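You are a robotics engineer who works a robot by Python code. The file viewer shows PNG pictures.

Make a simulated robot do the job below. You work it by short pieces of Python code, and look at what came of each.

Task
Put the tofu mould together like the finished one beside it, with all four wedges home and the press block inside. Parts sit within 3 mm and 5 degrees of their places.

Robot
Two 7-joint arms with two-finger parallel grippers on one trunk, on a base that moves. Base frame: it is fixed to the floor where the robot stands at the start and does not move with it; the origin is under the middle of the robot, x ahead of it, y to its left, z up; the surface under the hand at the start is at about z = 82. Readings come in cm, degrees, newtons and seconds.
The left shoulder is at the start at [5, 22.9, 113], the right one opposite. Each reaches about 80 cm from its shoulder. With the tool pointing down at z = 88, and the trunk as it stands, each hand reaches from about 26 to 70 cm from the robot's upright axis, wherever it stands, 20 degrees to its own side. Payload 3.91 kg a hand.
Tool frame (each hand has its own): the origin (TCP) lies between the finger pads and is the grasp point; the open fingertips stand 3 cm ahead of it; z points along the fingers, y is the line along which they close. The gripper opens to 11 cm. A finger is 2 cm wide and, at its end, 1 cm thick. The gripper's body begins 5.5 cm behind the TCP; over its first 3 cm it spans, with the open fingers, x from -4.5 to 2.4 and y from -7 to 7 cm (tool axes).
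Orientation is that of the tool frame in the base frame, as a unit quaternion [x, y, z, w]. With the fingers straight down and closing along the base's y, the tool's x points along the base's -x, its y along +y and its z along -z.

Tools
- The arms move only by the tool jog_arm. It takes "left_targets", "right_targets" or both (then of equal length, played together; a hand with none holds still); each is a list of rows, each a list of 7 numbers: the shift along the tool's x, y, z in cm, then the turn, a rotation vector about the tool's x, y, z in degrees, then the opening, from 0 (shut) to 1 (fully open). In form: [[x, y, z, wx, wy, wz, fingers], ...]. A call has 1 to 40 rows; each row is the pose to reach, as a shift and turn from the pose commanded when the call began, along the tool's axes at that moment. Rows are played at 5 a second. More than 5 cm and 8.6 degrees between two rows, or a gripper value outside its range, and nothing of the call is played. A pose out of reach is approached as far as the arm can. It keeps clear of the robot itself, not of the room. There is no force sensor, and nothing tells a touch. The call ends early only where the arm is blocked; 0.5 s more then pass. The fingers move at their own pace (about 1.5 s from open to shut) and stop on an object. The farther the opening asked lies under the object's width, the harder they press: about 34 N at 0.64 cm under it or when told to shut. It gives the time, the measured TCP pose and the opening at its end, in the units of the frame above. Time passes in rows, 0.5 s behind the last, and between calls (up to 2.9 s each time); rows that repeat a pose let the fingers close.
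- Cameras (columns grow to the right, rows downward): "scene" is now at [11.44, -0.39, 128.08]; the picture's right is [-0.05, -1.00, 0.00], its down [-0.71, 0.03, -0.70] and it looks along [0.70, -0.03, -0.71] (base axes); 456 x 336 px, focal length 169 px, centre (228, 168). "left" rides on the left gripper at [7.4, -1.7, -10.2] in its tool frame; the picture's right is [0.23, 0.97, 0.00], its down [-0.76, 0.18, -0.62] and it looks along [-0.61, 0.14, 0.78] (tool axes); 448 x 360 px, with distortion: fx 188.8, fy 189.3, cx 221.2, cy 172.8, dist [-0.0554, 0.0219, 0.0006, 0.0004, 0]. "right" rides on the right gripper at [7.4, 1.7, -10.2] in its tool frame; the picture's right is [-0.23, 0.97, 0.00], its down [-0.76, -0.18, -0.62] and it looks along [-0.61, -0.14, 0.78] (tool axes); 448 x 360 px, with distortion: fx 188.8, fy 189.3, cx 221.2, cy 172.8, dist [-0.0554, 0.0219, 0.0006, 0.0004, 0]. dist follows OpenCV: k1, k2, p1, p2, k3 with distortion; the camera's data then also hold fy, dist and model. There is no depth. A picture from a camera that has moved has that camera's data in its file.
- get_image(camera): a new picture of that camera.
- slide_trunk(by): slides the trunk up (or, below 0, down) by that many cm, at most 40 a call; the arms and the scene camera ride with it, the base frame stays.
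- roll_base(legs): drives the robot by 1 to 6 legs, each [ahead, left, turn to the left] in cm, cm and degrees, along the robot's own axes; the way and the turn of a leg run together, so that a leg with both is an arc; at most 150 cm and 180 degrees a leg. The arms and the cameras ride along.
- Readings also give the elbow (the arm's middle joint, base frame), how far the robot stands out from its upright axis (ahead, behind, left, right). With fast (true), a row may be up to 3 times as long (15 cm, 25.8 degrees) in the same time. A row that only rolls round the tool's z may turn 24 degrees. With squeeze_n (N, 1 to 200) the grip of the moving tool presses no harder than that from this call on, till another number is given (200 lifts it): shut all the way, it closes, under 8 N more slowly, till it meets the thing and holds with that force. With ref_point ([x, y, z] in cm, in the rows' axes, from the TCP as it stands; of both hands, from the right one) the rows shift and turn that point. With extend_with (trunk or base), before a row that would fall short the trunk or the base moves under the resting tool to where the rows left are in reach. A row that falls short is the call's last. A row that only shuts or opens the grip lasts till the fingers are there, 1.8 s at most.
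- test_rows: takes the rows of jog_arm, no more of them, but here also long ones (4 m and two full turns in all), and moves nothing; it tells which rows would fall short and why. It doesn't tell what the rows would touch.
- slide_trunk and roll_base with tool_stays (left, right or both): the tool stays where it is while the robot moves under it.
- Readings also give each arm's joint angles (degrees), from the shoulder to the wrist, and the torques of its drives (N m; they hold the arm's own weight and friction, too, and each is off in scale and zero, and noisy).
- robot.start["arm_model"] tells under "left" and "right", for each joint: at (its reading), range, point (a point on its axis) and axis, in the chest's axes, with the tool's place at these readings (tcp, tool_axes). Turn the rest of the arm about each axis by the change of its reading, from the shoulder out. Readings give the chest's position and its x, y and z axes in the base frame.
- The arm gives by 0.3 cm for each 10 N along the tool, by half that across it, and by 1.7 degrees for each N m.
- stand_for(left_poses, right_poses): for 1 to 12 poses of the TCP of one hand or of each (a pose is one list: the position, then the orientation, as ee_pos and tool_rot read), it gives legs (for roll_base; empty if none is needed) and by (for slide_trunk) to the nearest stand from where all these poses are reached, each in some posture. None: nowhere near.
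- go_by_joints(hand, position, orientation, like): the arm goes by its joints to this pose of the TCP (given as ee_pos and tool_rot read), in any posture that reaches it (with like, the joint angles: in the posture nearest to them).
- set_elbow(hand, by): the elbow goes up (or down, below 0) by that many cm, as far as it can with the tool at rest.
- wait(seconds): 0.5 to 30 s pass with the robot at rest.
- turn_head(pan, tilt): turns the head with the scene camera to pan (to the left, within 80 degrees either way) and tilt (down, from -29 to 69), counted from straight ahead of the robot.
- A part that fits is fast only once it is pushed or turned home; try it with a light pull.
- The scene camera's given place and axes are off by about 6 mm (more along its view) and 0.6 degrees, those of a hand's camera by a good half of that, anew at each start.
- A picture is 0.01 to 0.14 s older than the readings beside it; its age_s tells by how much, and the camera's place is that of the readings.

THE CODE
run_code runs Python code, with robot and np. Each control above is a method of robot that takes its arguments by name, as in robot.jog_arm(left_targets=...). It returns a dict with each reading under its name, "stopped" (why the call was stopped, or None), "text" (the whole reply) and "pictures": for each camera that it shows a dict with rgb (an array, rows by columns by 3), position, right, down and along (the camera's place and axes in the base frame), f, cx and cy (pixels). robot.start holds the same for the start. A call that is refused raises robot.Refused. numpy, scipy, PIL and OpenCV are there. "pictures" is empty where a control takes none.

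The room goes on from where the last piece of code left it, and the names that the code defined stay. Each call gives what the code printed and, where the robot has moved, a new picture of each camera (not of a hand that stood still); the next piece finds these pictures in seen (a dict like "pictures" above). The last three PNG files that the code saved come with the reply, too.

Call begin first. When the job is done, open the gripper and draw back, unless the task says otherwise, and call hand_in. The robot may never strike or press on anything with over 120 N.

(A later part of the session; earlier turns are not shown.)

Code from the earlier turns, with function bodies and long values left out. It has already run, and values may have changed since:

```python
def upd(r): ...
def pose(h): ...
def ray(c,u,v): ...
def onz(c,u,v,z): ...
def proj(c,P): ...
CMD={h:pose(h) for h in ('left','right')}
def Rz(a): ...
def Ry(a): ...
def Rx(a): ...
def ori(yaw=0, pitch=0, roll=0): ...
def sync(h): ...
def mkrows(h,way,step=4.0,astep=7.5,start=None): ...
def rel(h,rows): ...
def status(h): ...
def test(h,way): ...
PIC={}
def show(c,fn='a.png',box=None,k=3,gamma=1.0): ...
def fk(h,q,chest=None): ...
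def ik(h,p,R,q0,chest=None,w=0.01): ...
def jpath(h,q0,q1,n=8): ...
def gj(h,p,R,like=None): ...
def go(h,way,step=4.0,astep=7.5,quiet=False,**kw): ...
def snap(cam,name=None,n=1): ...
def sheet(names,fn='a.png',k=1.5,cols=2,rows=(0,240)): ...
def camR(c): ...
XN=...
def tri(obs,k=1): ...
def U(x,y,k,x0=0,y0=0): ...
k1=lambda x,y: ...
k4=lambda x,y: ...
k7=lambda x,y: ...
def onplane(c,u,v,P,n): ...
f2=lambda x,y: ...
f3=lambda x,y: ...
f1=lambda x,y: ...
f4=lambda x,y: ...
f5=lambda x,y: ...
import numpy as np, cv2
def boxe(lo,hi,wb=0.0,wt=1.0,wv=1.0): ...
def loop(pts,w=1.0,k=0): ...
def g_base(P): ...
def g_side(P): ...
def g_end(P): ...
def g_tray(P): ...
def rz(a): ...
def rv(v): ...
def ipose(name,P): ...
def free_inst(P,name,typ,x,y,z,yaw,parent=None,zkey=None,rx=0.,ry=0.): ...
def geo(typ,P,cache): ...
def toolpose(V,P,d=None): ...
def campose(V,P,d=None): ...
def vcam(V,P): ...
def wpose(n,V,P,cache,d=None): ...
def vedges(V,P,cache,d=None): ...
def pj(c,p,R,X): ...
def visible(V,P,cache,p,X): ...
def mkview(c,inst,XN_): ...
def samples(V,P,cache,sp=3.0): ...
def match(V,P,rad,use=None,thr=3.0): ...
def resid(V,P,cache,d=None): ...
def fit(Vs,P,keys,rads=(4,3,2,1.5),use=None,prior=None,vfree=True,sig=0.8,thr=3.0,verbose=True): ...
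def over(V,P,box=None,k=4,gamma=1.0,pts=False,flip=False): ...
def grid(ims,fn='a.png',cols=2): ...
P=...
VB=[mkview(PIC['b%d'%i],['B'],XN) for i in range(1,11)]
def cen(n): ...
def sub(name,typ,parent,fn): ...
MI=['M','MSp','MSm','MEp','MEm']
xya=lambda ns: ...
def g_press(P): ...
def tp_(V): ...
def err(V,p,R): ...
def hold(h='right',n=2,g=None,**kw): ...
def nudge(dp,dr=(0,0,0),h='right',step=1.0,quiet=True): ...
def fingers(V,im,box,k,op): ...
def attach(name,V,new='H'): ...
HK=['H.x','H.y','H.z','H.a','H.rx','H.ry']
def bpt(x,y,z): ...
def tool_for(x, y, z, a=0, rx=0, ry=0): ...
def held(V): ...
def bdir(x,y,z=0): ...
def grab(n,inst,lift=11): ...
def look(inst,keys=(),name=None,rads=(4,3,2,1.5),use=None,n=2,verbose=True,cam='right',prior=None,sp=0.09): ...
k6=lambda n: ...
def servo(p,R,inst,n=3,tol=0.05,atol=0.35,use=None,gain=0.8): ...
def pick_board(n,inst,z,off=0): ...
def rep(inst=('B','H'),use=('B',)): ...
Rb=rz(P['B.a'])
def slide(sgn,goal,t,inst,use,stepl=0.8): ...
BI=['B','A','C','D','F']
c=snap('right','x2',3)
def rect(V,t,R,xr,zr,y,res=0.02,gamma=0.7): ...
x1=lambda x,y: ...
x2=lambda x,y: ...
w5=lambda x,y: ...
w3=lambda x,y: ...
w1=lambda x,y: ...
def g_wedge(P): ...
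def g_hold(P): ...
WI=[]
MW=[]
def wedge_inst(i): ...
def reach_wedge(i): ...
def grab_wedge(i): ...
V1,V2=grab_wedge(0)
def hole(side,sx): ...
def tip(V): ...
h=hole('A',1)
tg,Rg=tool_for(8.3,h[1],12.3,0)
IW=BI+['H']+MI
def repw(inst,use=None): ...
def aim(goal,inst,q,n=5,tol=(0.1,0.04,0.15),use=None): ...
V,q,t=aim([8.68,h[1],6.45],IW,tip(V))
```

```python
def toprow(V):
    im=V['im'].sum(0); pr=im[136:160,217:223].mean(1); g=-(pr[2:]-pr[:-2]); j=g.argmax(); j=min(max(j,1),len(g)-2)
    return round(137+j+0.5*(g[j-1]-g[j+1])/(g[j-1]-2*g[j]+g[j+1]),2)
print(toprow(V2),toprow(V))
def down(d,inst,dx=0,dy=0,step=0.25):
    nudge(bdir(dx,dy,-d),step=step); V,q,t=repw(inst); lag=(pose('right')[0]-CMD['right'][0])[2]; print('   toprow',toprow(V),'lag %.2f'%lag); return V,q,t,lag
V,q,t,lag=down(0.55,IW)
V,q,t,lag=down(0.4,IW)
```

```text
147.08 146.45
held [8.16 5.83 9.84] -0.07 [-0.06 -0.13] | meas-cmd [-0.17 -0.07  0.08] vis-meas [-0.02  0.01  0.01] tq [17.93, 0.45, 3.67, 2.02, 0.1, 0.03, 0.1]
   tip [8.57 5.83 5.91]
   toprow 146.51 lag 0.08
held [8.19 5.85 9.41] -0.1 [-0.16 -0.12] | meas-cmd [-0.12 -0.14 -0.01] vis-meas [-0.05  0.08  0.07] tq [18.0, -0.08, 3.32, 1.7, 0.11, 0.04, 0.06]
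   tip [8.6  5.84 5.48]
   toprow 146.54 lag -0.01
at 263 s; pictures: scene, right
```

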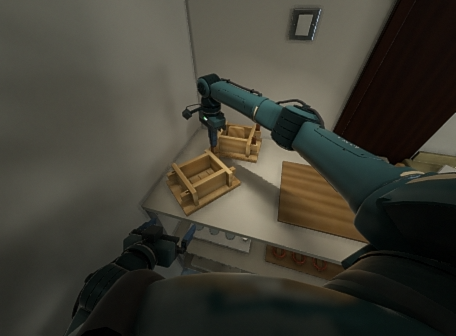

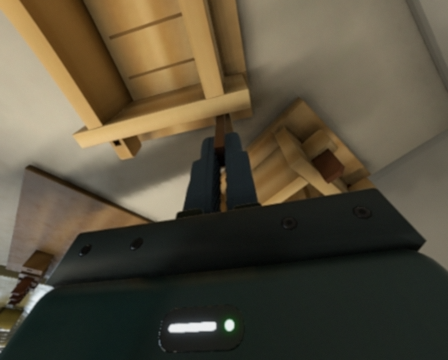

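```python
for i in range(8):
    rem=t[2]-6.0
    if rem<0.08: break
    d=0.8 if rem>1.5 else min(0.4,rem)
    V,q,t,lag=down(d,IW,dx=0.5*(8.2-t[0]) if abs(8.2-t[0])>0.05 else 0,dy=0.5*(h[1]-t[1]) if abs(h[1]-t[1])>0.05 else 0)
    if lag>0.3: break
```

```text
held [8.23 5.84 8.64] -0.11 [-0.04 -0.17] | meas-cmd [-0.18 -0.02  0.1 ] vis-meas [ 0.03 -0.03  0.01] tq [18.03, 0.02, 3.35, 1.79, 0.06, -0.01, 0.11]
   tip [8.64 5.84 4.71]
   toprow 146.54 lag 0.10
held [8.19 5.83 7.84] -0.1 [-0.13 -0.16] | meas-cmd [-0.18 -0.01 -0.13] vis-meas [-0.01 -0.04  0.17] tq [17.87, 0.67, 3.46, 2.16, 0.12, -0.07, 0.09]
   tip [8.6  5.82 3.91]
   toprow 146.47 lag -0.13
held [8.16 5.89 7.04] -0.09 [-0.04 -0.17] | meas-cmd [-0.25  0.02  0.1 ] vis-meas [ 0.04 -0.05 -0.01] tq [18.11, 0.83, 3.35, 2.39, 0.15, 0.02, 0.12]
   tip [8.57 5.89 3.11]
   toprow 146.6 lag 0.10
held [8.18 5.89 6.67] -0.12 [-0.1  -0.16] | meas-cmd [-0.23 -0.1   0.09] vis-meas [0.03 0.09 0.02] tq [18.0, 0.07, 3.18, 1.93, 0.1, 0.05, 0.1]
   tip [8.59 5.88 2.74]
   toprow 146.5 lag 0.09
held [8.19 5.89 6.34] -0.15 [-0.08 -0.15] | meas-cmd [-0.12 -0.16  0.18] vis-meas [-0.05  0.12  0.03] tq [17.88, -0.06, 3.38, 2.44, 0.1, 0.01, 0.07]
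   tip [8.6  5.89 2.41]
   toprow 146.63 lag 0.18
held [8.18 5.89 6.06] -0.17 [-0.03 -0.19] | meas-cmd [-0.16  0.02  0.15] vis-meas [-0.03 -0.    0.07] tq [16.51, 0.36, 3.04, 2.37, 0.32, -0.1, 0.15]
   tip [8.59 5.88 2.12]
   toprow 146.56 lag 0.15
at 269 s; pictures: scene, right
```

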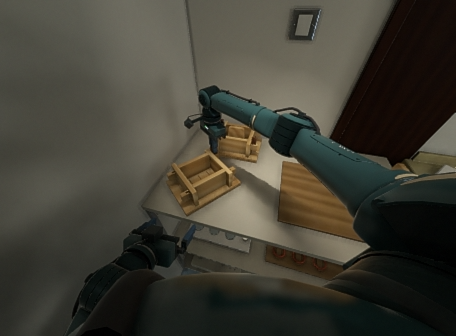

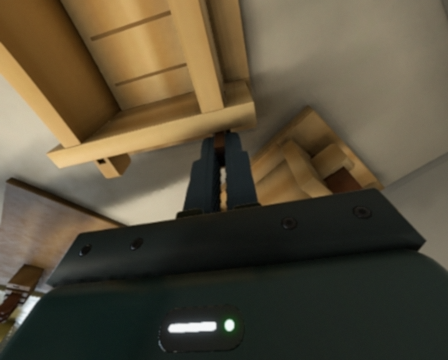

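```python
V,q,t,lag=down(0.2,IW)
V,q,t,lag=down(0.2,IW)
grid([over(V,P,k=3,gamma=0.8)],cols=1)
```

```text
held [8.14 5.88 6.07] -0.16 [ 0.02 -0.15] | meas-cmd [-0.13 -0.01  0.32] vis-meas [-0.1   0.02  0.11] tq [15.05, -0.37, 2.18, 1.18, 0.25, -0.07, 0.05]
   tip [8.55 5.88 2.14]
   toprow 146.7 lag 0.32
held [8.14 5.87 6.02] -0.18 [ 0.08 -0.3 ] | meas-cmd [-0.09 -0.04  0.54] vis-meas [-0.14  0.03  0.05] tq [13.32, -0.3, 1.7, 1.39, 0.33, -0.02, 0.06]
   tip [8.56 5.88 2.08]
   toprow 146.56 lag 0.54
at 270 s; pictures: scene, a.png
```

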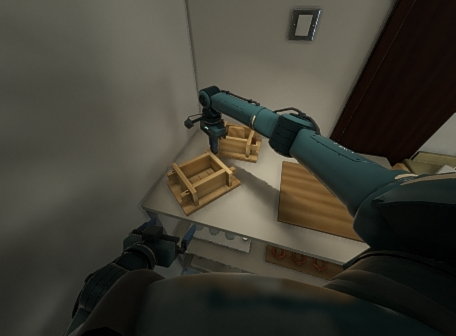

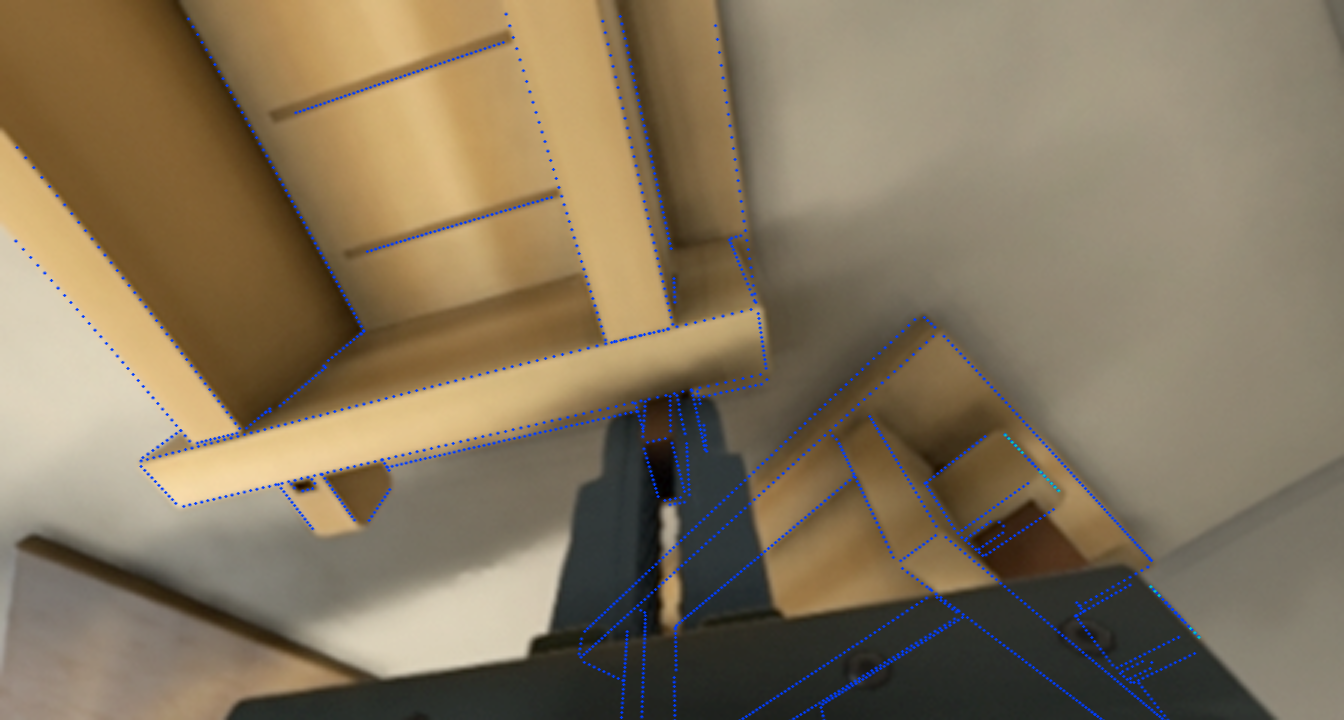

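```python
V,q,t,lag=down(-0.45,IW); Va=V
V,q,t,lag=down(-0.35,IW); Vb=V
for VV in(Va,Vb):
    Q=dict(P); VV['d']=VV['d']*0; fit([VV],Q,['A.z','A.ry','D.z','D.ry'],rads=(3,2,1.5),use=['B','A','D','M','MEm','MSp'],prior={'A.ry':(0,2),'D.ry':(0,2)})
    t_,R_=wpose('H',VV,Q,{}); print(Rb.T@(t_-ipose('B',Q)[0]))
grid([over(Va,P,box=(120,40,300,180),k=4,gamma=0.8),over(Vb,P,box=(120,40,300,180),k=4,gamma=0.8)])
```

```text
held [8.13 5.87 6.07] -0.07 [-0.02 -0.11] | meas-cmd [-0.19 -0.01  0.09] vis-meas [-0.04  0.02  0.09] tq [16.14, 0.97, 3.02, 1.88, 0.07, -0.19, 0.11]
   tip [8.54 5.87 2.14]
   toprow 146.67 lag 0.09
held [8.17 5.78 6.19] -0.1 [-0.17 -0.17] | meas-cmd [-0.13 -0.22  0.01] vis-meas [-0.05  0.13 -0.02] tq [18.5, 0.53, 3.47, 1.87, 0.18, -0.05, 0.11]
   tip [8.59 5.77 2.26]
   toprow 146.62 lag 0.01
n 531 med|r| 0.29 A.z=-0.426(0.09) A.ry=0.263(0.33) D.z=-0.058(0.04) D.ry=0.215(0.22)
[8.18 5.8  6.  ]
n 520 med|r| 0.24 A.z=-0.537(0.14) A.ry=-0.773(1.37) D.z=-0.067(0.03) D.ry=0.285(0.17)
[8.2  5.73 6.17]
at 271 s; pictures: scene, a.png
```

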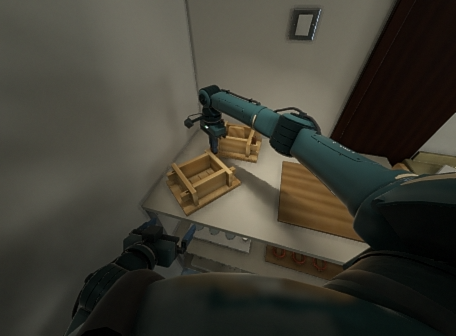

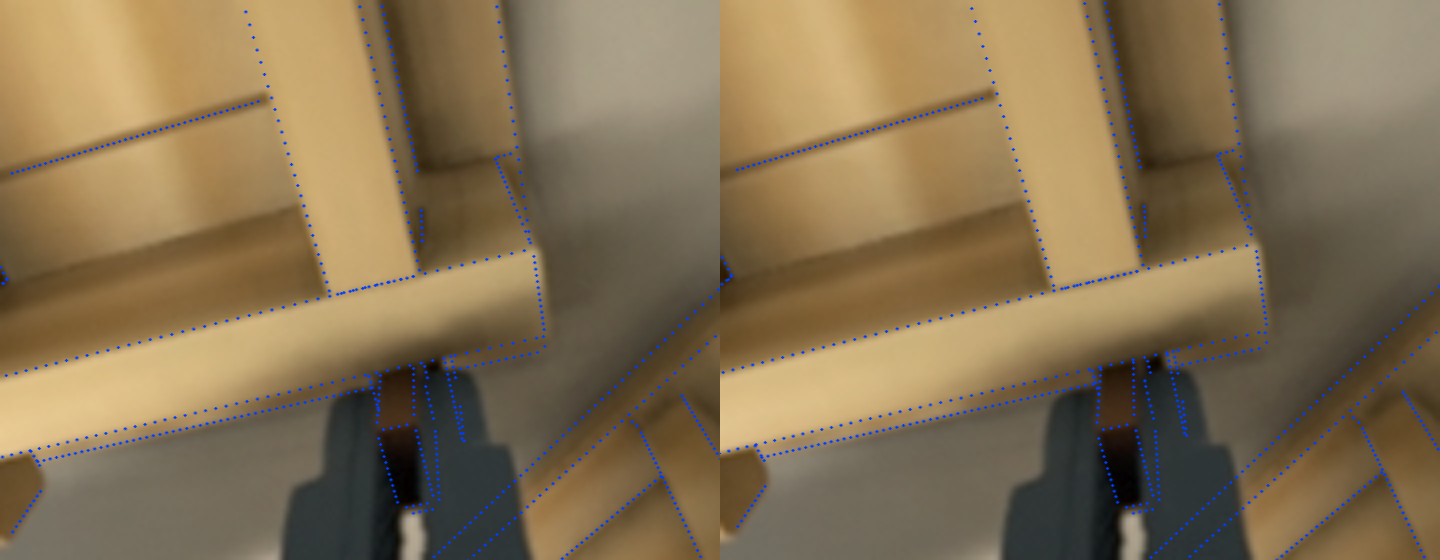

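```python
V,q,t,lag=down(0.4,IW,dy=0.05)
V,q,t,lag=down(0.35,IW)
def release_wedge(lag):
    nudge([0,0,max(0,lag-0.12)],step=0.2)
    hold(n=1,g=0.08); hold(n=1,g=0.25); hold(n=2)
    p,R=CMD['right']; go('right',[(p+[0,0,3],None,None,1),(p+[0,0,7],None,None,2),(None,None)])
release_wedge(lag)
free_inst(P,'K0','wedge',8.2,5.84,6.05,0,parent='B')
VS=[]
for n,p,R in [('d1',[64,16,101],ori(46,10)),('d2',[63,12,98],ori(50,32))]:
    go('right',[(p,R,1.0),(None,None)],quiet=True)
    VS.append(mkview(snap('right',n,2),BI+MI+MW+['K0'],XN))
fit(VS,P,k6('K0'),rads=(3,2,1.5),prior={'K0.a':(0,1),'K0.rx':(0,1),'K0.ry':(0,1)})
grid([over(V,P,box=(100,0,400,220),k=2.3,gamma=0.8) for V in VS])
```

```text
held [8.18 5.79 6.05] -0.07 [-0.05 -0.23] | meas-cmd [-0.12 -0.13  0.22] vis-meas [-0.08  0.01  0.04] tq [15.95, -0.07, 2.89, 1.59, 0.17, 0.17, 0.06]
   tip [8.59 5.79 2.11]
   toprow 146.63 lag 0.22
held [8.2  5.8  5.96] -0.08 [ 0.04 -0.35] | meas-cmd [-0.07 -0.04  0.38] vis-meas [-0.11 -0.07  0.12] tq [13.48, -0.79, 2.29, 1.38, 0.36, 0.19, 0.11]
   tip [8.62 5.8  2.03]
   toprow 146.65 lag 0.38
right t 276.8 p [ 68.62  23.06 101.  ] dp [-0.35  0.06 -0.05] dr [-0.01  0.07  0.01] open 2.77 elb [51.13, -1.35, 116.28] out [69.0, 29.5, 39.6, 37.7] q [81.0, 17.9, -65.1, 43.8, 68.7, -98.4, 101.0] stop None
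n 1706 med|r| 0.21 K0.x=8.186(0.04) K0.y=5.752(0.24) K0.z=5.992(0.22) K0.a=0.011(0.99) K0.rx=0.091(0.97) K0.ry=-0.174(0.77)
at 281 s; pictures: scene, right, a.png
```

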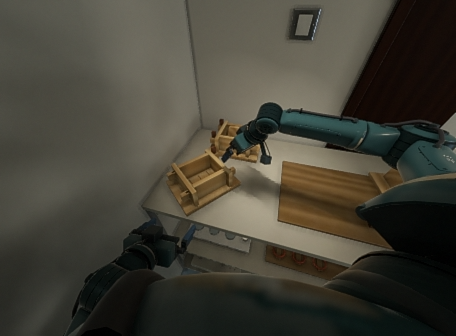

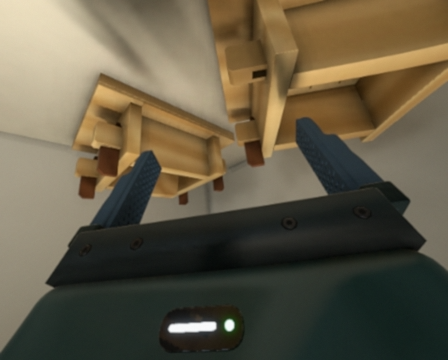

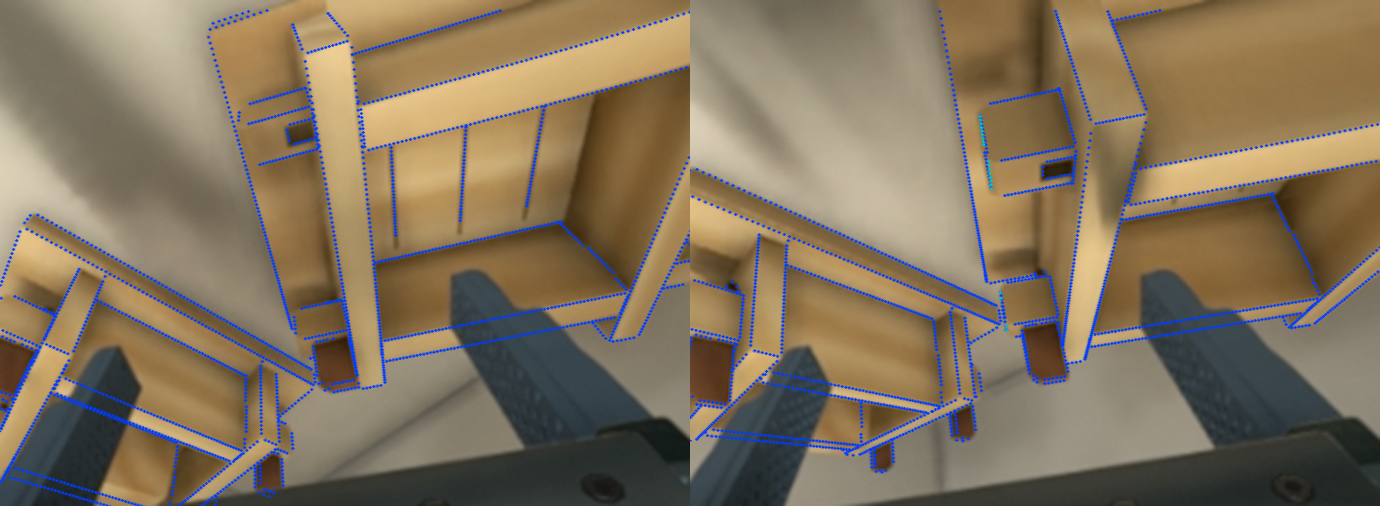

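```python
P.update({'K0.y':5.82,'K0.z':6.03})
KI=['K0']
go('right',[([62,9,104],ori(40,15)),([56,-15,104],ori(0),0.22),([52,-36,102],ori(-5.8),0.22)])
V=reach_wedge(1)
im=over(V,P,box=(120,60,300,210),k=4,gamma=0.7)
V1,V2=grab_wedge(1)
grid([im,over(V2,P,box=(120,60,300,210),k=4,gamma=0.7)])
```

```text
right t 284.7 p [ 51.89 -35.69 101.87] dp [-0.11  0.31 -0.13] dr [-0.11  0.01 -0.04] open 2.46 elb [23.27, -42.41, 126.15] out [43.1, 29.5, 39.6, 65.2] q [71.2, 128.7, -82.2, 110.7, 98.4, -79.4, 22.8] stop None
right t 286.0 p [ 50.96 -38.32  95.45] dp [-0.12  0.03 -0.05] dr [-0.12 -0.11 -0.04] open 2.46 elb [23.77, -42.6, 125.57] out [43.2, 29.5, 39.6, 66.8] q [71.8, 127.9, -95.2, 107.3, 95.1, -68.0, 18.7] stop None
hover err [-0.08 -0.04 -0.13] [-0.13 -0.05 -0.1 ]
right t 287.2 p [ 50.98 -38.22  91.84] dp [-0.18  0.09  0.09] dr [-0.12 -0.11 -0.04] open 2.46 elb [24.71, -42.81, 124.55] out [43.2, 29.5, 39.6, 66.7] q [72.4, 125.3, -101.2, 105.9, 93.1, -62.7, 19.7] stop None
  err [-0.07  0.1   0.05] [-0.12 -0.06 -0.1 ] meas [-0.1   0.13  0.09] n 309
  err [-0.   -0.04 -0.1 ] [-0.14  0.02 -0.07] meas [-0.   -0.02 -0.08] n 309
  err [ 0.01 -0.08 -0.  ] [-0.18 -0.03 -0.09] meas [ 0.01 -0.06  0.11] n 308
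  err [-0.02 -0.02 -0.01] [-0.16  0.02 -0.09] meas [-0.    0.06  0.01] n 312
right t 291.2 p [ 51.09 -38.29  91.76] dp [-0.12  0.01 -0.04] dr [-0.23 -0.1  -0.04] open 0.58 elb [24.7, -42.59, 124.73] out [43.2, 29.5, 39.6, 66.8] q [72.4, 125.2, -101.2, 105.7, 93.2, -62.6, 19.6] stop None
in hand [-1.18  0.01 -4.22] 0.15686791610536532 [ 0.01 -0.61  0.  ]
right t 293.7 p [ 51.33 -38.28 101.73] dp [ 0.12  0.02 -0.07] dr [ 0.01  0.11 -0.04] open 0.58 elb [22.18, -42.08, 126.4] out [43.2, 29.5, 39.6, 66.9] q [70.4, 130.8, -83.2, 107.7, 99.8, -78.6, 17.4] stop None
n 317 med|r| 0.15 H.x=-1.159(0.05) H.y=0.060(0.03) H.z=-4.211(0.05) H.a=0.000(0.20) H.rx=-0.026(0.46) H.ry=-0.491(0.68)
at 294 s; pictures: scene, right, a.png
```

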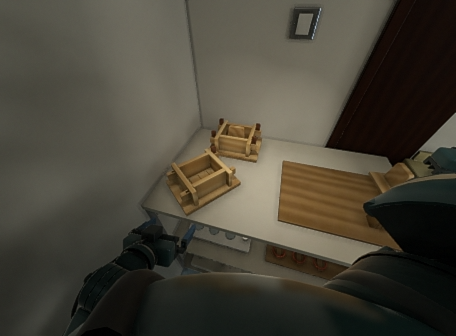

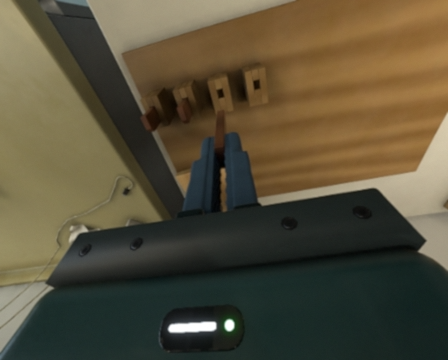

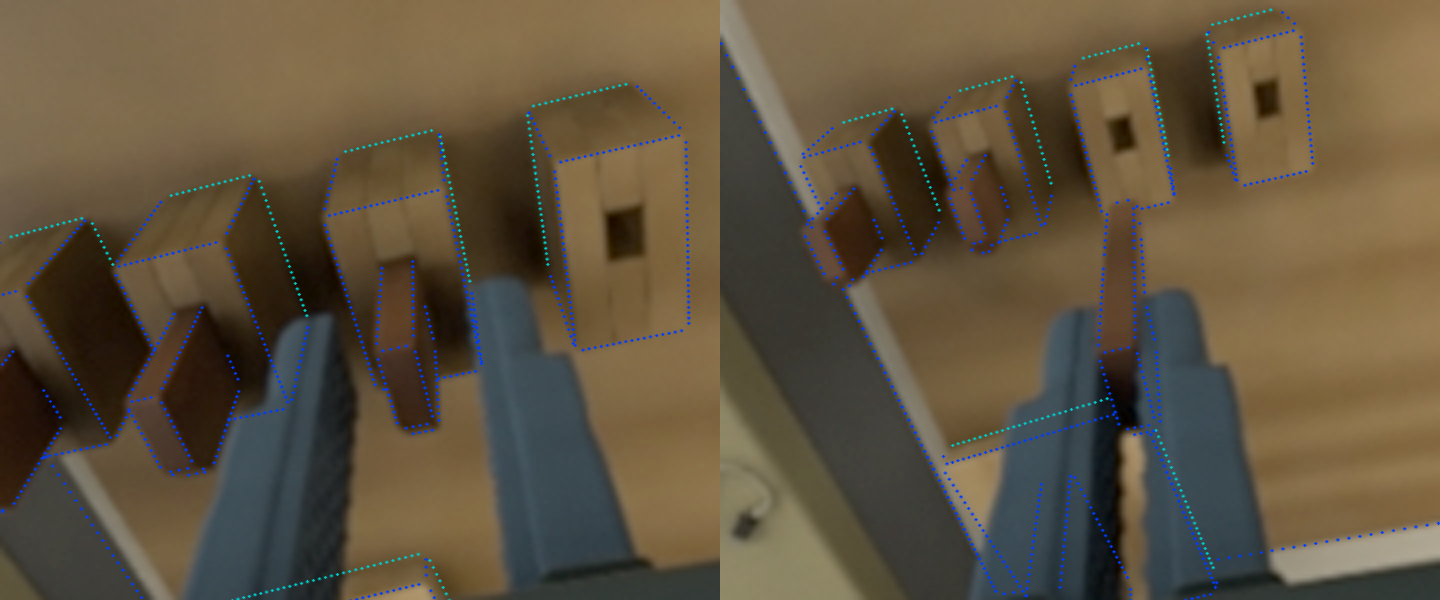

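```python
def approach(side,sx,via):
    global h,IW
    IW=BI+KI+['H']+MI
    h=hole(side,sx); tg,Rg=tool_for(sx*8.33,h[1],12.4,0 if sx>0 else 180)
    go('right',via+[([tg[0],tg[1],104],Rg,None,3),(None,None)])
    go('right',[(tg,Rg,None,1.2),(None,None)])
    end='D' if sx>0 else 'F'
    V=look(IW,[side+'.y',side+'.a',end+'.x',end+'.y'],use=BI,prior={side+'.y':(P[side+'.y'],0.06),side+'.a':(P[side+'.a'],0.2),end+'.x':(P[end+'.x'],0.06),end+'.y':(P[end+'.y'],0.06)})
    h=hole(side,sx); print('hole',h,'tip',tip(V))
    q=tip(V); assert abs(q[:2]-h[:2]).max()<0.5
    nudge(bdir(sx*8.72-q[0],h[1]-q[1],0)); V,q,t=repw(IW)
    assert sx*q[0]>8.5
    V,q,t=aim([sx*8.68,h[1],6.45],IW,q)
    grid([over(V,P,box=(170,60,280,170),k=6,gamma=0.7),cv2.resize((255*(V['c']['rgb'][60:170,170:280]/255)**0.7).astype(np.uint8),None,fx=6,fy=6,interpolation=cv2.INTER_CUBIC)])
    return V,q,t
V,q,t=approach('C',1,[([53,-28,104],None,None,3),([57,-3,104],ori(-25),None,4)])
```

```text
right t 297.6 p [ 60.84  14.44 104.01] dp [ 0.01 -0.13  0.01] dr [-0.02 -0.1   0.12] open 0.58 elb [52.69, -13.67, 115.21] out [57.7, 29.5, 39.6, 49.0] q [76.4, 40.7, -64.7, 87.5, 79.0, -105.3, 121.3] stop None
right t 298.6 p [ 60.73  14.38 100.79] dp [-0.1  -0.19  0.06] dr [-0.08  0.04  0.23] open 0.58 elb [52.73, -13.93, 113.96] out [57.7, 29.5, 39.7, 49.1] q [73.0, 41.1, -65.6, 87.8, 76.9, -102.0, 120.8] stop None
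n 362 med|r| 0.13 C.y=-5.751(0.02) C.a=-0.031(0.16) D.x=7.351(0.02) D.y=0.030(0.03)
hole [ 8.6  -5.79  5.99] tip [ 8.72 -5.96  8.57]
held [ 8.27 -5.76 12.46] 0.26 [-0.17 -0.01] | meas-cmd [-0.08  0.02  0.01] vis-meas [-0.01 -0.11  0.07] tq [15.69, 1.02, 5.31, 1.24, 0.08, 0.01, 0.09]
   tip [ 8.67 -5.77  8.53]
held [ 8.23 -5.81 10.42] 0.23 [-0.1   0.02] | meas-cmd [-0.11 -0.11 -0.11] vis-meas [-0.01 -0.05  0.17] tq [14.59, 1.67, 5.55, 1.37, 0.07, 0.03, 0.06]
   tip [ 8.63 -5.81  6.48]
at 301 s; pictures: scene, right, a.png
```

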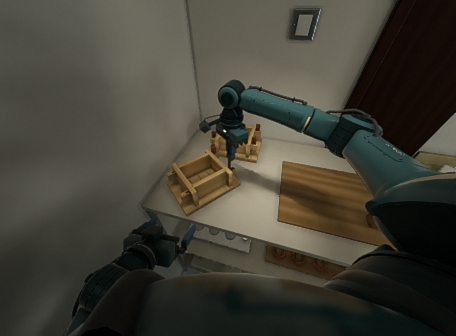

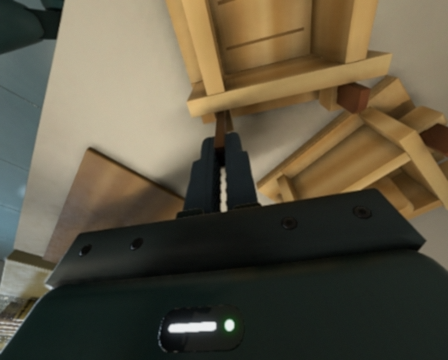

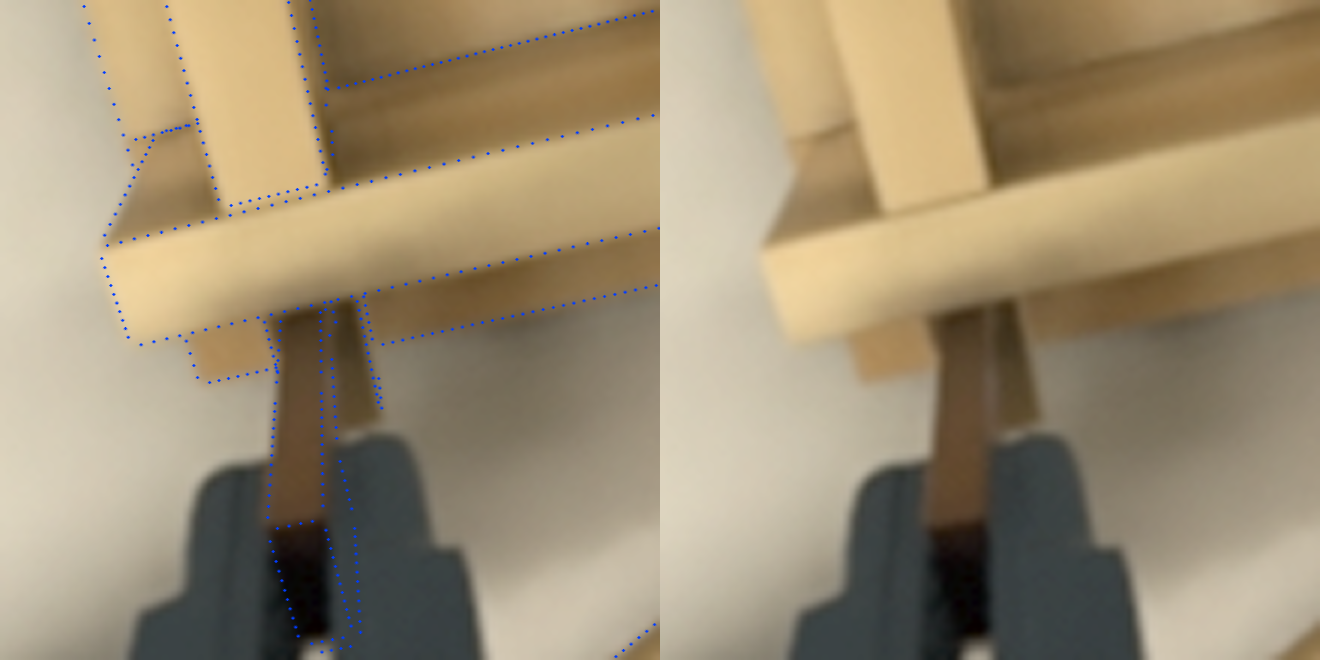

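```python
def insert(sx,t,x0=8.2):
    tr0=None
    for i in range(12):
        rem=t[2]-6.02
        if rem<0.1: break
        d=0.45 if rem>3.5 else (0.8 if rem>1.2 else min(0.45,rem))
        V,q,t,lag=down(d,IW,dx=0.5*(sx*x0-t[0]) if abs(sx*x0-t[0])>0.05 else 0,dy=0.5*(h[1]-t[1]) if abs(h[1]-t[1])>0.04 else 0)
        tr0=tr0 or toprow(V)
        if lag>0.3 or abs(toprow(V)-tr0)>1: print('CHECK'); break
    return V,q,t,lag
V,q,t,lag=insert(1,t)
```

```text
held [ 8.18 -5.74  9.93] 0.2 [-0.1  -0.03] | meas-cmd [-0.21 -0.04  0.02] vis-meas [ 0.02 -0.05  0.05] tq [14.46, 1.83, 5.8, 1.73, 0.17, 0.03, 0.06]
   tip [ 8.58 -5.75  5.99]
   toprow 146.62 lag 0.02
held [ 8.21 -5.76  9.46] 0.19 [-0.11 -0.05] | meas-cmd [-0.08 -0.03 -0.06] vis-meas [-0.07 -0.05  0.07] tq [14.38, 1.31, 5.6, 1.14, 0.14, 0.04, 0.12]
   tip [ 8.62 -5.77  5.53]
   toprow 146.63 lag -0.06
held [ 8.26 -5.76  8.71] 0.21 [-0.12  0.01] | meas-cmd [-0.02  0.03  0.01] vis-meas [-0.07 -0.11  0.08] tq [14.49, 0.94, 5.44, 1.46, 0.08, 0.06, 0.09]
   tip [ 8.65 -5.76  4.77]
   toprow 146.67 lag 0.01
held [ 8.22 -5.76  7.8 ] 0.2 [-0.13 -0.05] | meas-cmd [-0.06 -0.1  -0.15] vis-meas [-0.03 -0.01  0.12] tq [14.53, 1.06, 5.42, 1.26, 0.13, 0.02, 0.08]
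   tip [ 8.63 -5.77  3.86]
   toprow 146.67 lag -0.15
held [ 8.22 -5.78  7.08] 0.18 [-0.12 -0.03] | meas-cmd [-0.04 -0.02  0.03] vis-meas [-0.05 -0.07  0.04] tq [15.03, 1.12, 5.54, 1.52, 0.16, 0.05, 0.06]
   tip [ 8.62 -5.79  3.15]
   toprow 146.71 lag 0.03
held [ 8.16 -5.73  6.6 ] 0.23 [-0.08  0.02] | meas-cmd [-0.06 -0.08 -0.05] vis-meas [-0.07  0.    0.06] tq [14.62, 1.52, 5.56, 1.62, 0.12, 0.06, 0.08]
   tip [ 8.56 -5.74  2.67]
   toprow 146.73 lag -0.05
held [ 8.22 -5.82  6.2 ] 0.22 [-0.17 -0.01] | meas-cmd [-0.1  -0.17  0.02] vis-meas [0.   0.05 0.05] tq [14.06, 0.92, 5.41, 1.72, 0.04, -0.08, 0.12]
   tip [ 8.62 -5.83  2.26]
   toprow 146.75 lag 0.02
held [ 8.18 -5.81  6.08] 0.24 [-0.1  0. ] | meas-cmd [-0.12 -0.1   0.14] vis-meas [-0.   -0.03  0.01] tq [13.48, 1.27, 4.92, 1.37, 0.17, -0.04, 0.06]
   tip [ 8.58 -5.82  2.15]
   toprow 146.83 lag 0.14
at 308 s; pictures: scene, right
```

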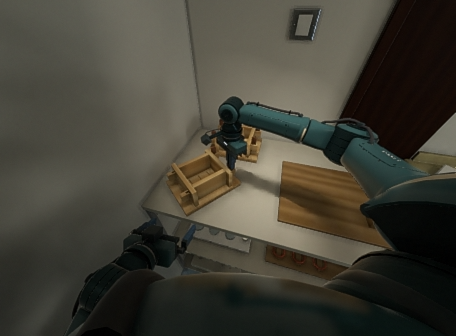

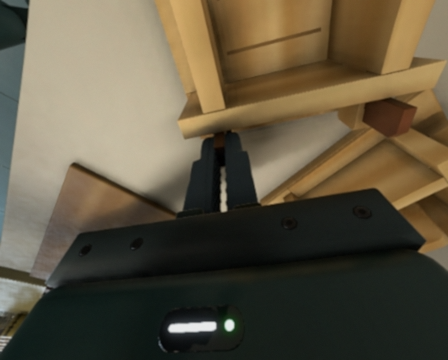

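```python
V,q,t,lag=down(0.2,IW)
V,q,t,lag=down(0.2,IW)
assert t[2]<6.12
release_wedge(lag)
free_inst(P,'K1','wedge',8.2,h[1],6.03,0,parent='B'); KI=['K0','K1']
V=look(BI+KI+MI,verbose=False); grid([over(V,P,k=3,gamma=0.8)],'b.png',cols=1)
go('right',[([59,10,104],None),([56,-15,104],ori(-10),0.22),([51.5,-40,102],ori(-5.8),0.22)])
V=reach_wedge(2)
im=over(V,P,box=(120,60,300,210),k=4,gamma=0.7)
V1,V2=grab_wedge(2)
grid([im,over(V2,P,box=(120,60,300,210),k=4,gamma=0.7)])
```

```text
held [ 8.2  -5.81  6.07] 0.23 [-0.07 -0.07] | meas-cmd [-0.1  -0.09  0.32] vis-meas [-0.01 -0.04  0.01] tq [13.23, 0.89, 4.77, 1.53, 0.26, 0.01, 0.07]
   tip [ 8.6  -5.82  2.13]
   toprow 146.77 lag 0.32
held [ 8.19 -5.81  6.06] 0.24 [ 0.05 -0.13] | meas-cmd [-0.1  -0.08  0.5 ] vis-meas [-0.02 -0.05  0.02] tq [11.41, 0.82, 3.16, 1.19, 0.22, 0.14, 0.1]
   tip [ 8.6  -5.8   2.13]
   toprow 146.81 lag 0.50
right t 312.7 p [ 60.91  14.73 101.24] dp [ 0.01  0.07 -0.02] dr [0.01 0.26 0.23] open 2.77 elb [52.93, -13.93, 114.41] out [57.9, 29.5, 39.6, 49.0] q [75.2, 41.0, -67.5, 87.3, 78.5, -101.7, 121.2] stop None
right t 316.4 p [ 51.58 -40.1  102.12] dp [ 0.08 -0.1   0.12] dr [ 0.33 -0.25 -0.16] open 2.48 elb [21.89, -42.01, 127.08] out [43.2, 29.5, 39.6, 68.6] q [69.0, 131.0, -83.2, 104.2, 101.4, -77.6, 13.7] stop None
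right t 317.7 p [ 50.63 -42.82  95.4 ] dp [-0.   0.  -0.1] dr [ 0.11 -0.12  0.18] open 2.48 elb [22.62, -42.41, 125.9] out [43.2, 29.5, 39.6, 70.2] q [71.0, 129.2, -96.3, 100.1, 98.8, -67.3, 8.9] stop None
hover err [-0.03  0.02 -0.06] [-0.01 -0.09  0.2 ]
right t 318.7 p [ 50.59 -42.89  91.61] dp [-0.07 -0.05 -0.14] dr [ 0.11 -0.01  0.18] open 2.48 elb [23.61, -42.8, 124.54] out [43.2, 29.5, 39.6, 70.2] q [73.7, 126.4, -103.9, 98.2, 96.7, -62.0, 9.4] stop None
  err [-0.06 -0.01 -0.12] [ 0.06 -0.01  0.22] meas [-0.04 -0.07 -0.14] n 308
  err [-0.05  0.   -0.01] [ 0.03 -0.03  0.21] meas [0.01 0.13 0.03] n 312
right t 321.1 p [ 50.55 -42.82  91.78] dp [-0.16  0.01 -0.06] dr [-0.01 -0.11  0.18] open 0.57 elb [23.96, -42.67, 124.51] out [43.2, 29.5, 39.6, 70.2] q [73.5, 126.5, -103.6, 98.4, 96.6, -62.0, 9.5] stop None
in hand [-1.14  0.04 -4.25] -0.08746618001072808 [ 0.1 -1.   0. ]
right t 323.4 p [ 50.6  -42.81 101.98] dp [-0.11  0.02  0.14] dr [ 0.11 -0.12  0.18] open 0.57 elb [21.05, -42.12, 126.98] out [43.2, 29.5, 39.6, 70.3] q [69.1, 132.7, -84.8, 100.8, 102.1, -77.3, 8.0] stop None
n 271 med|r| 0.12 H.x=-1.122(0.05) H.y=0.052(0.03) H.z=-4.244(0.05) H.a=-0.000(0.20) H.rx=-0.006(0.44) H.ry=-0.894(0.71)
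at 323 s; pictures: scene, right, b.png, a.png
```

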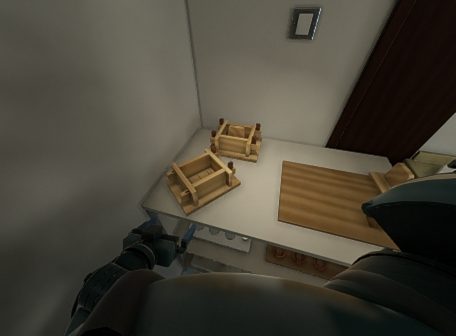

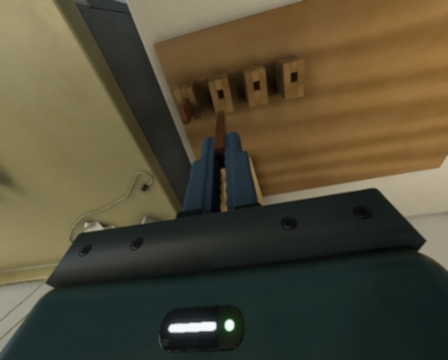

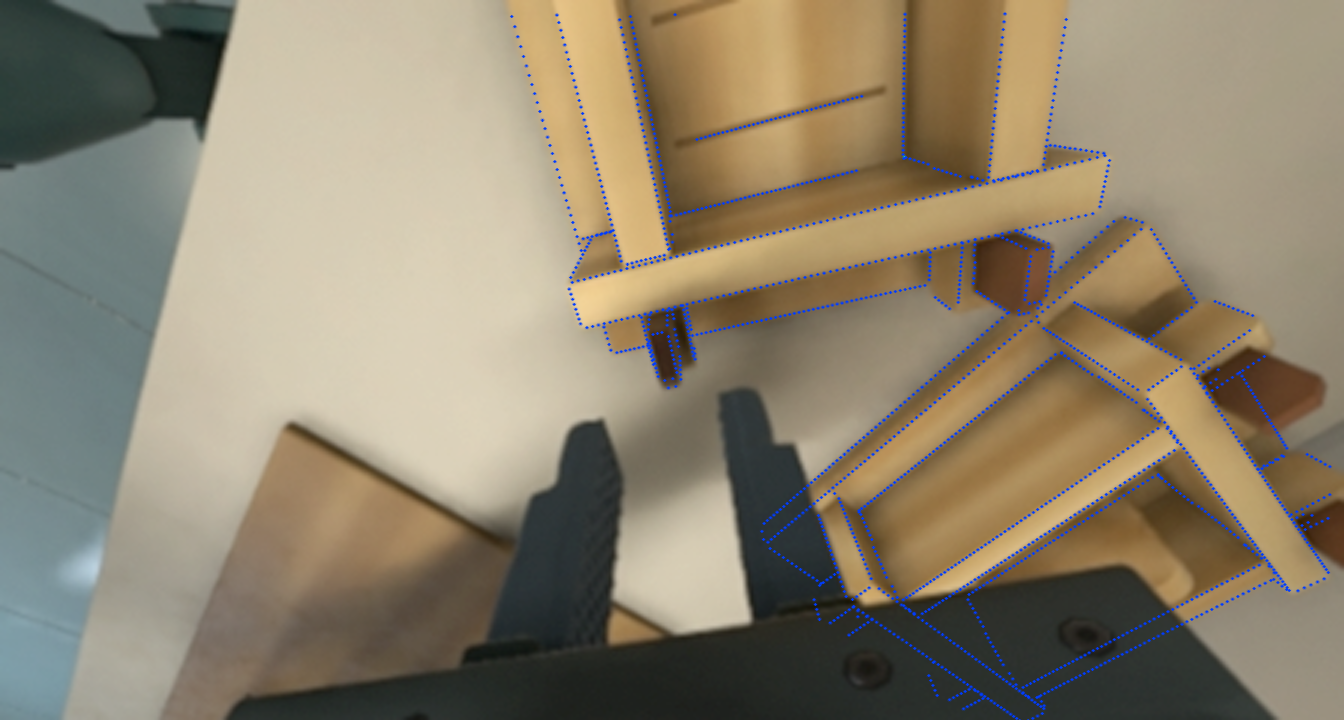

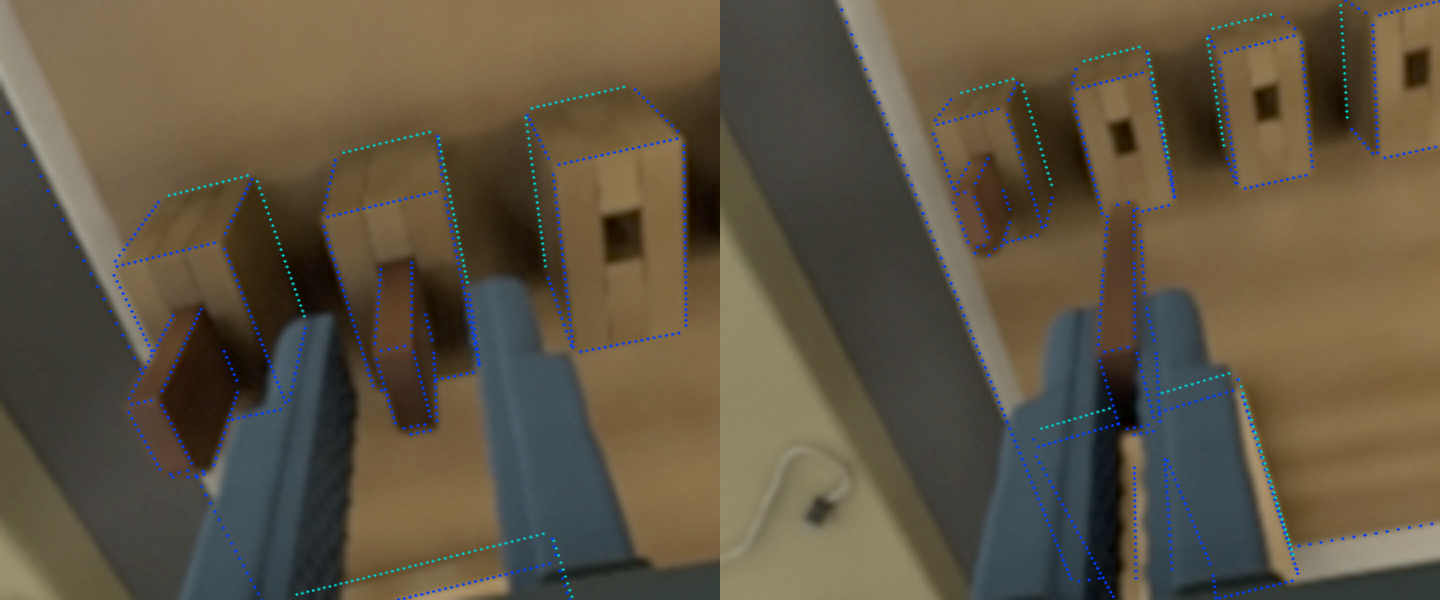

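```python
for n,pts in (('base',[(1088,3),(1075,120),(1062,240)]),('base2',[(1048,100),(1054,300),(1058,420)])):
    c=vcam(mkview(PIC[n],['B'],XN),P)
    print(n,[onz(c,*U(*p,3),0)[:2] for p in pts])
c=vcam(VB[0],P); print('table corner',onz(c,*U(1196,400,3),82.2)); c=vcam(VB[1],P); print('table corner',onz(c,*U(1233,490,3),82.2))
ims=[cv2.resize((255*(PIC[n]['rgb'][:240]/255)**0.6).astype(np.uint8),None,fx=1.5,fy=1.5,interpolation=cv2.INTER_CUBIC) for n in('d2','d1','fm4','fm6','b10','b6')]
grid(ims)
```

```text
Traceback (most recent call last):
  File "code70", line 3, in <module>
    c=vcam(mkview(PIC[n],['B'],XN),P)
           ~~~~~~^^^^^^^^^^^^^^^^^
KeyError: 'cam'
at 323 s; pictures: none, as the robot has not moved
```

```python
def calib(c):
    c=dict(c); Rc=camR(c); R=Rc*XN['right'][1].inv(); c['meas']=(c['position']-R.apply(XN['right'][0]),R); c['cam']='right'
    return vcam(mkview(c,['B'],XN),P)
for n,pts in (('base',[(1088,3),(1075,120),(1062,240)]),('base2',[(1048,100),(1054,300),(1058,420)])):
    c=calib(PIC[n])
    print(n,[onz(c,*U(*p,3),0)[:2] for p in pts])
c=vcam(VB[0],P); print('table corner',onz(c,*U(1196,400,3),82.2)); c=vcam(VB[1],P); print('table corner',onz(c,*U(1233,490,3),82.2))
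ims=[cv2.resize((255*(PIC[n]['rgb'][:240]/255)**0.6).astype(np.uint8),None,fx=1.5,fy=1.5,interpolation=cv2.INTER_CUBIC) for n in('d2','b3','fm4','fm6','b10','a5')]
grid(ims)
```

```text
base [array([ 9.42, 48.47]), array([25.33, 47.52]), array([44.33, 46.1 ])]
base2 [array([-15.84,  51.71]), array([20.74, 47.97]), array([43.83, 45.74])]
table corner [44.46 45.24 82.2 ]
table corner [44.33 45.09 82.2 ]
at 323 s; pictures: a.png
```

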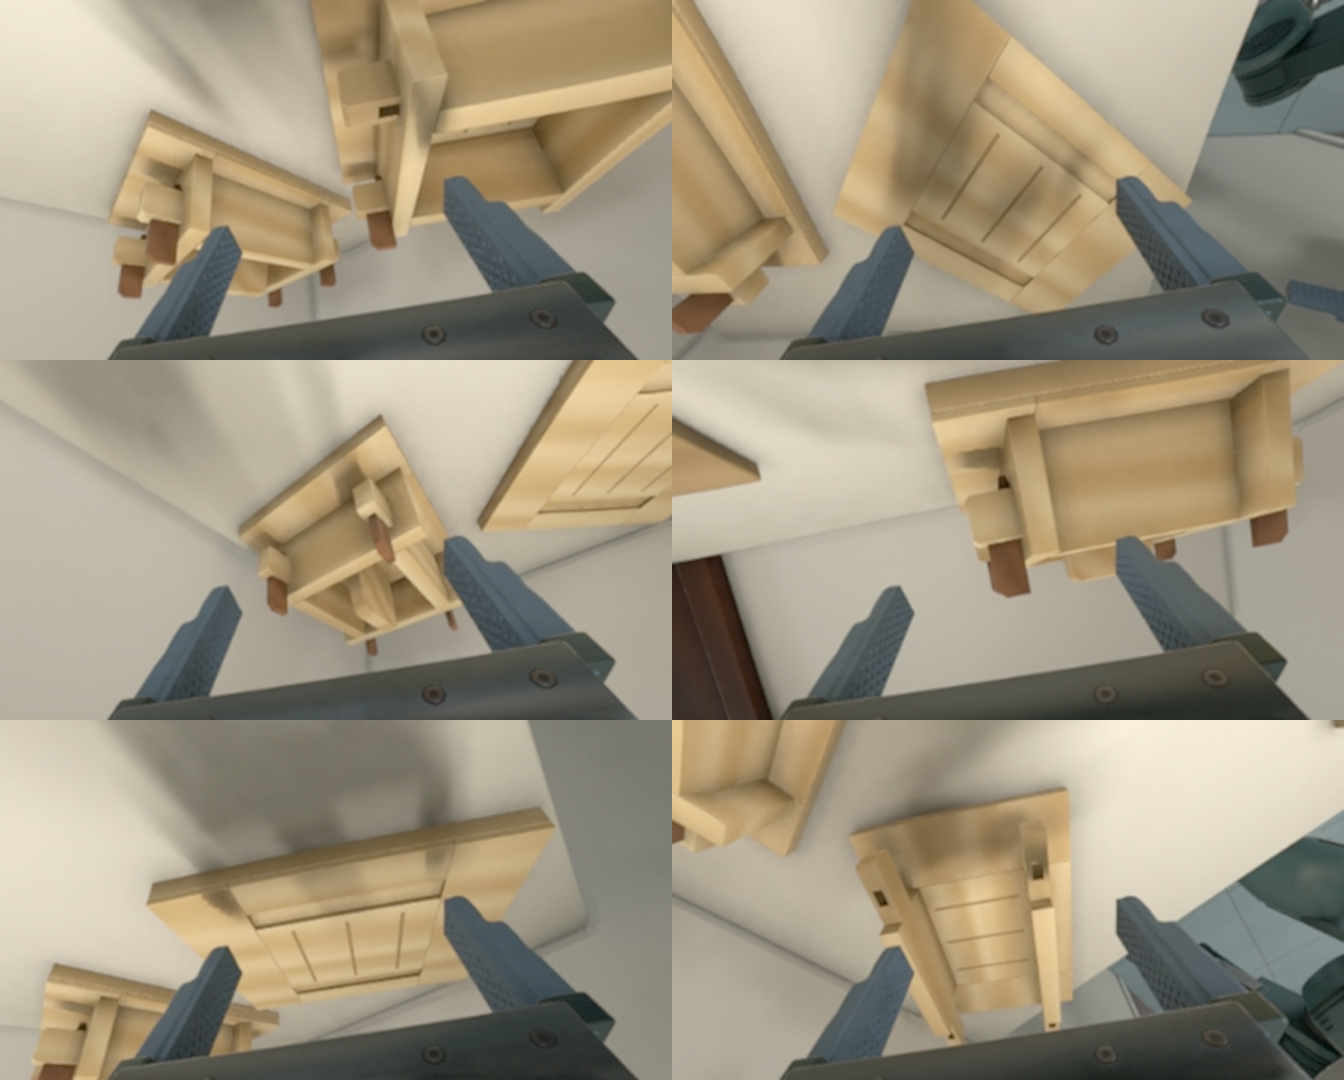

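```python
V,q,t=approach('C',-1,[([53,-30,104],None,None,3),([54,-5,104],ori(40),None,4),([52,15,104],ori(100),None,4)])
```

```text
right t 329.0 p [ 46.88  27.85 104.19] dp [-0.23  0.07  0.19] dr [ 0.07 -0.12 -0.03] open 0.57 elb [51.22, -1.15, 118.05] out [53.9, 29.5, 39.5, 37.2] q [84.8, 18.2, -77.6, 87.3, 83.8, -101.2, -33.6] stop None
right t 330.0 p [ 46.99  27.88 100.83] dp [-0.12  0.1   0.07] dr [ 0.07 -0.12 -0.13] open 0.57 elb [51.26, -1.5, 116.07] out [53.9, 29.5, 39.6, 37.3] q [81.6, 18.7, -79.3, 87.7, 81.0, -98.3, -33.9] stop None
n 408 med|r| 0.14 C.y=-5.799(0.02) C.a=-0.034(0.17) F.x=-7.364(0.02) F.y=0.076(0.04)
hole [-8.68 -5.83  5.99] tip [-8.89 -5.75  8.63]
held [-8.33 -5.85 12.54] 179.8 [-0.12  0.  ] | meas-cmd [-0.05  0.02  0.05] vis-meas [-0.08  0.03  0.07] tq [14.94, 0.27, 5.48, 0.66, 0.19, -0.1, 0.09]
   tip [-8.73 -5.84  8.61]
held [-8.31 -5.86 10.39] 179.8 [-0.12  0.05] | meas-cmd [-0.11 -0.14 -0.06] vis-meas [-0.04  0.09  0.22] tq [15.31, 0.12, 5.59, 1.06, 0.04, -0.02, 0.07]
   tip [-8.71 -5.85  6.46]
at 332 s; pictures: scene, right, a.png
```

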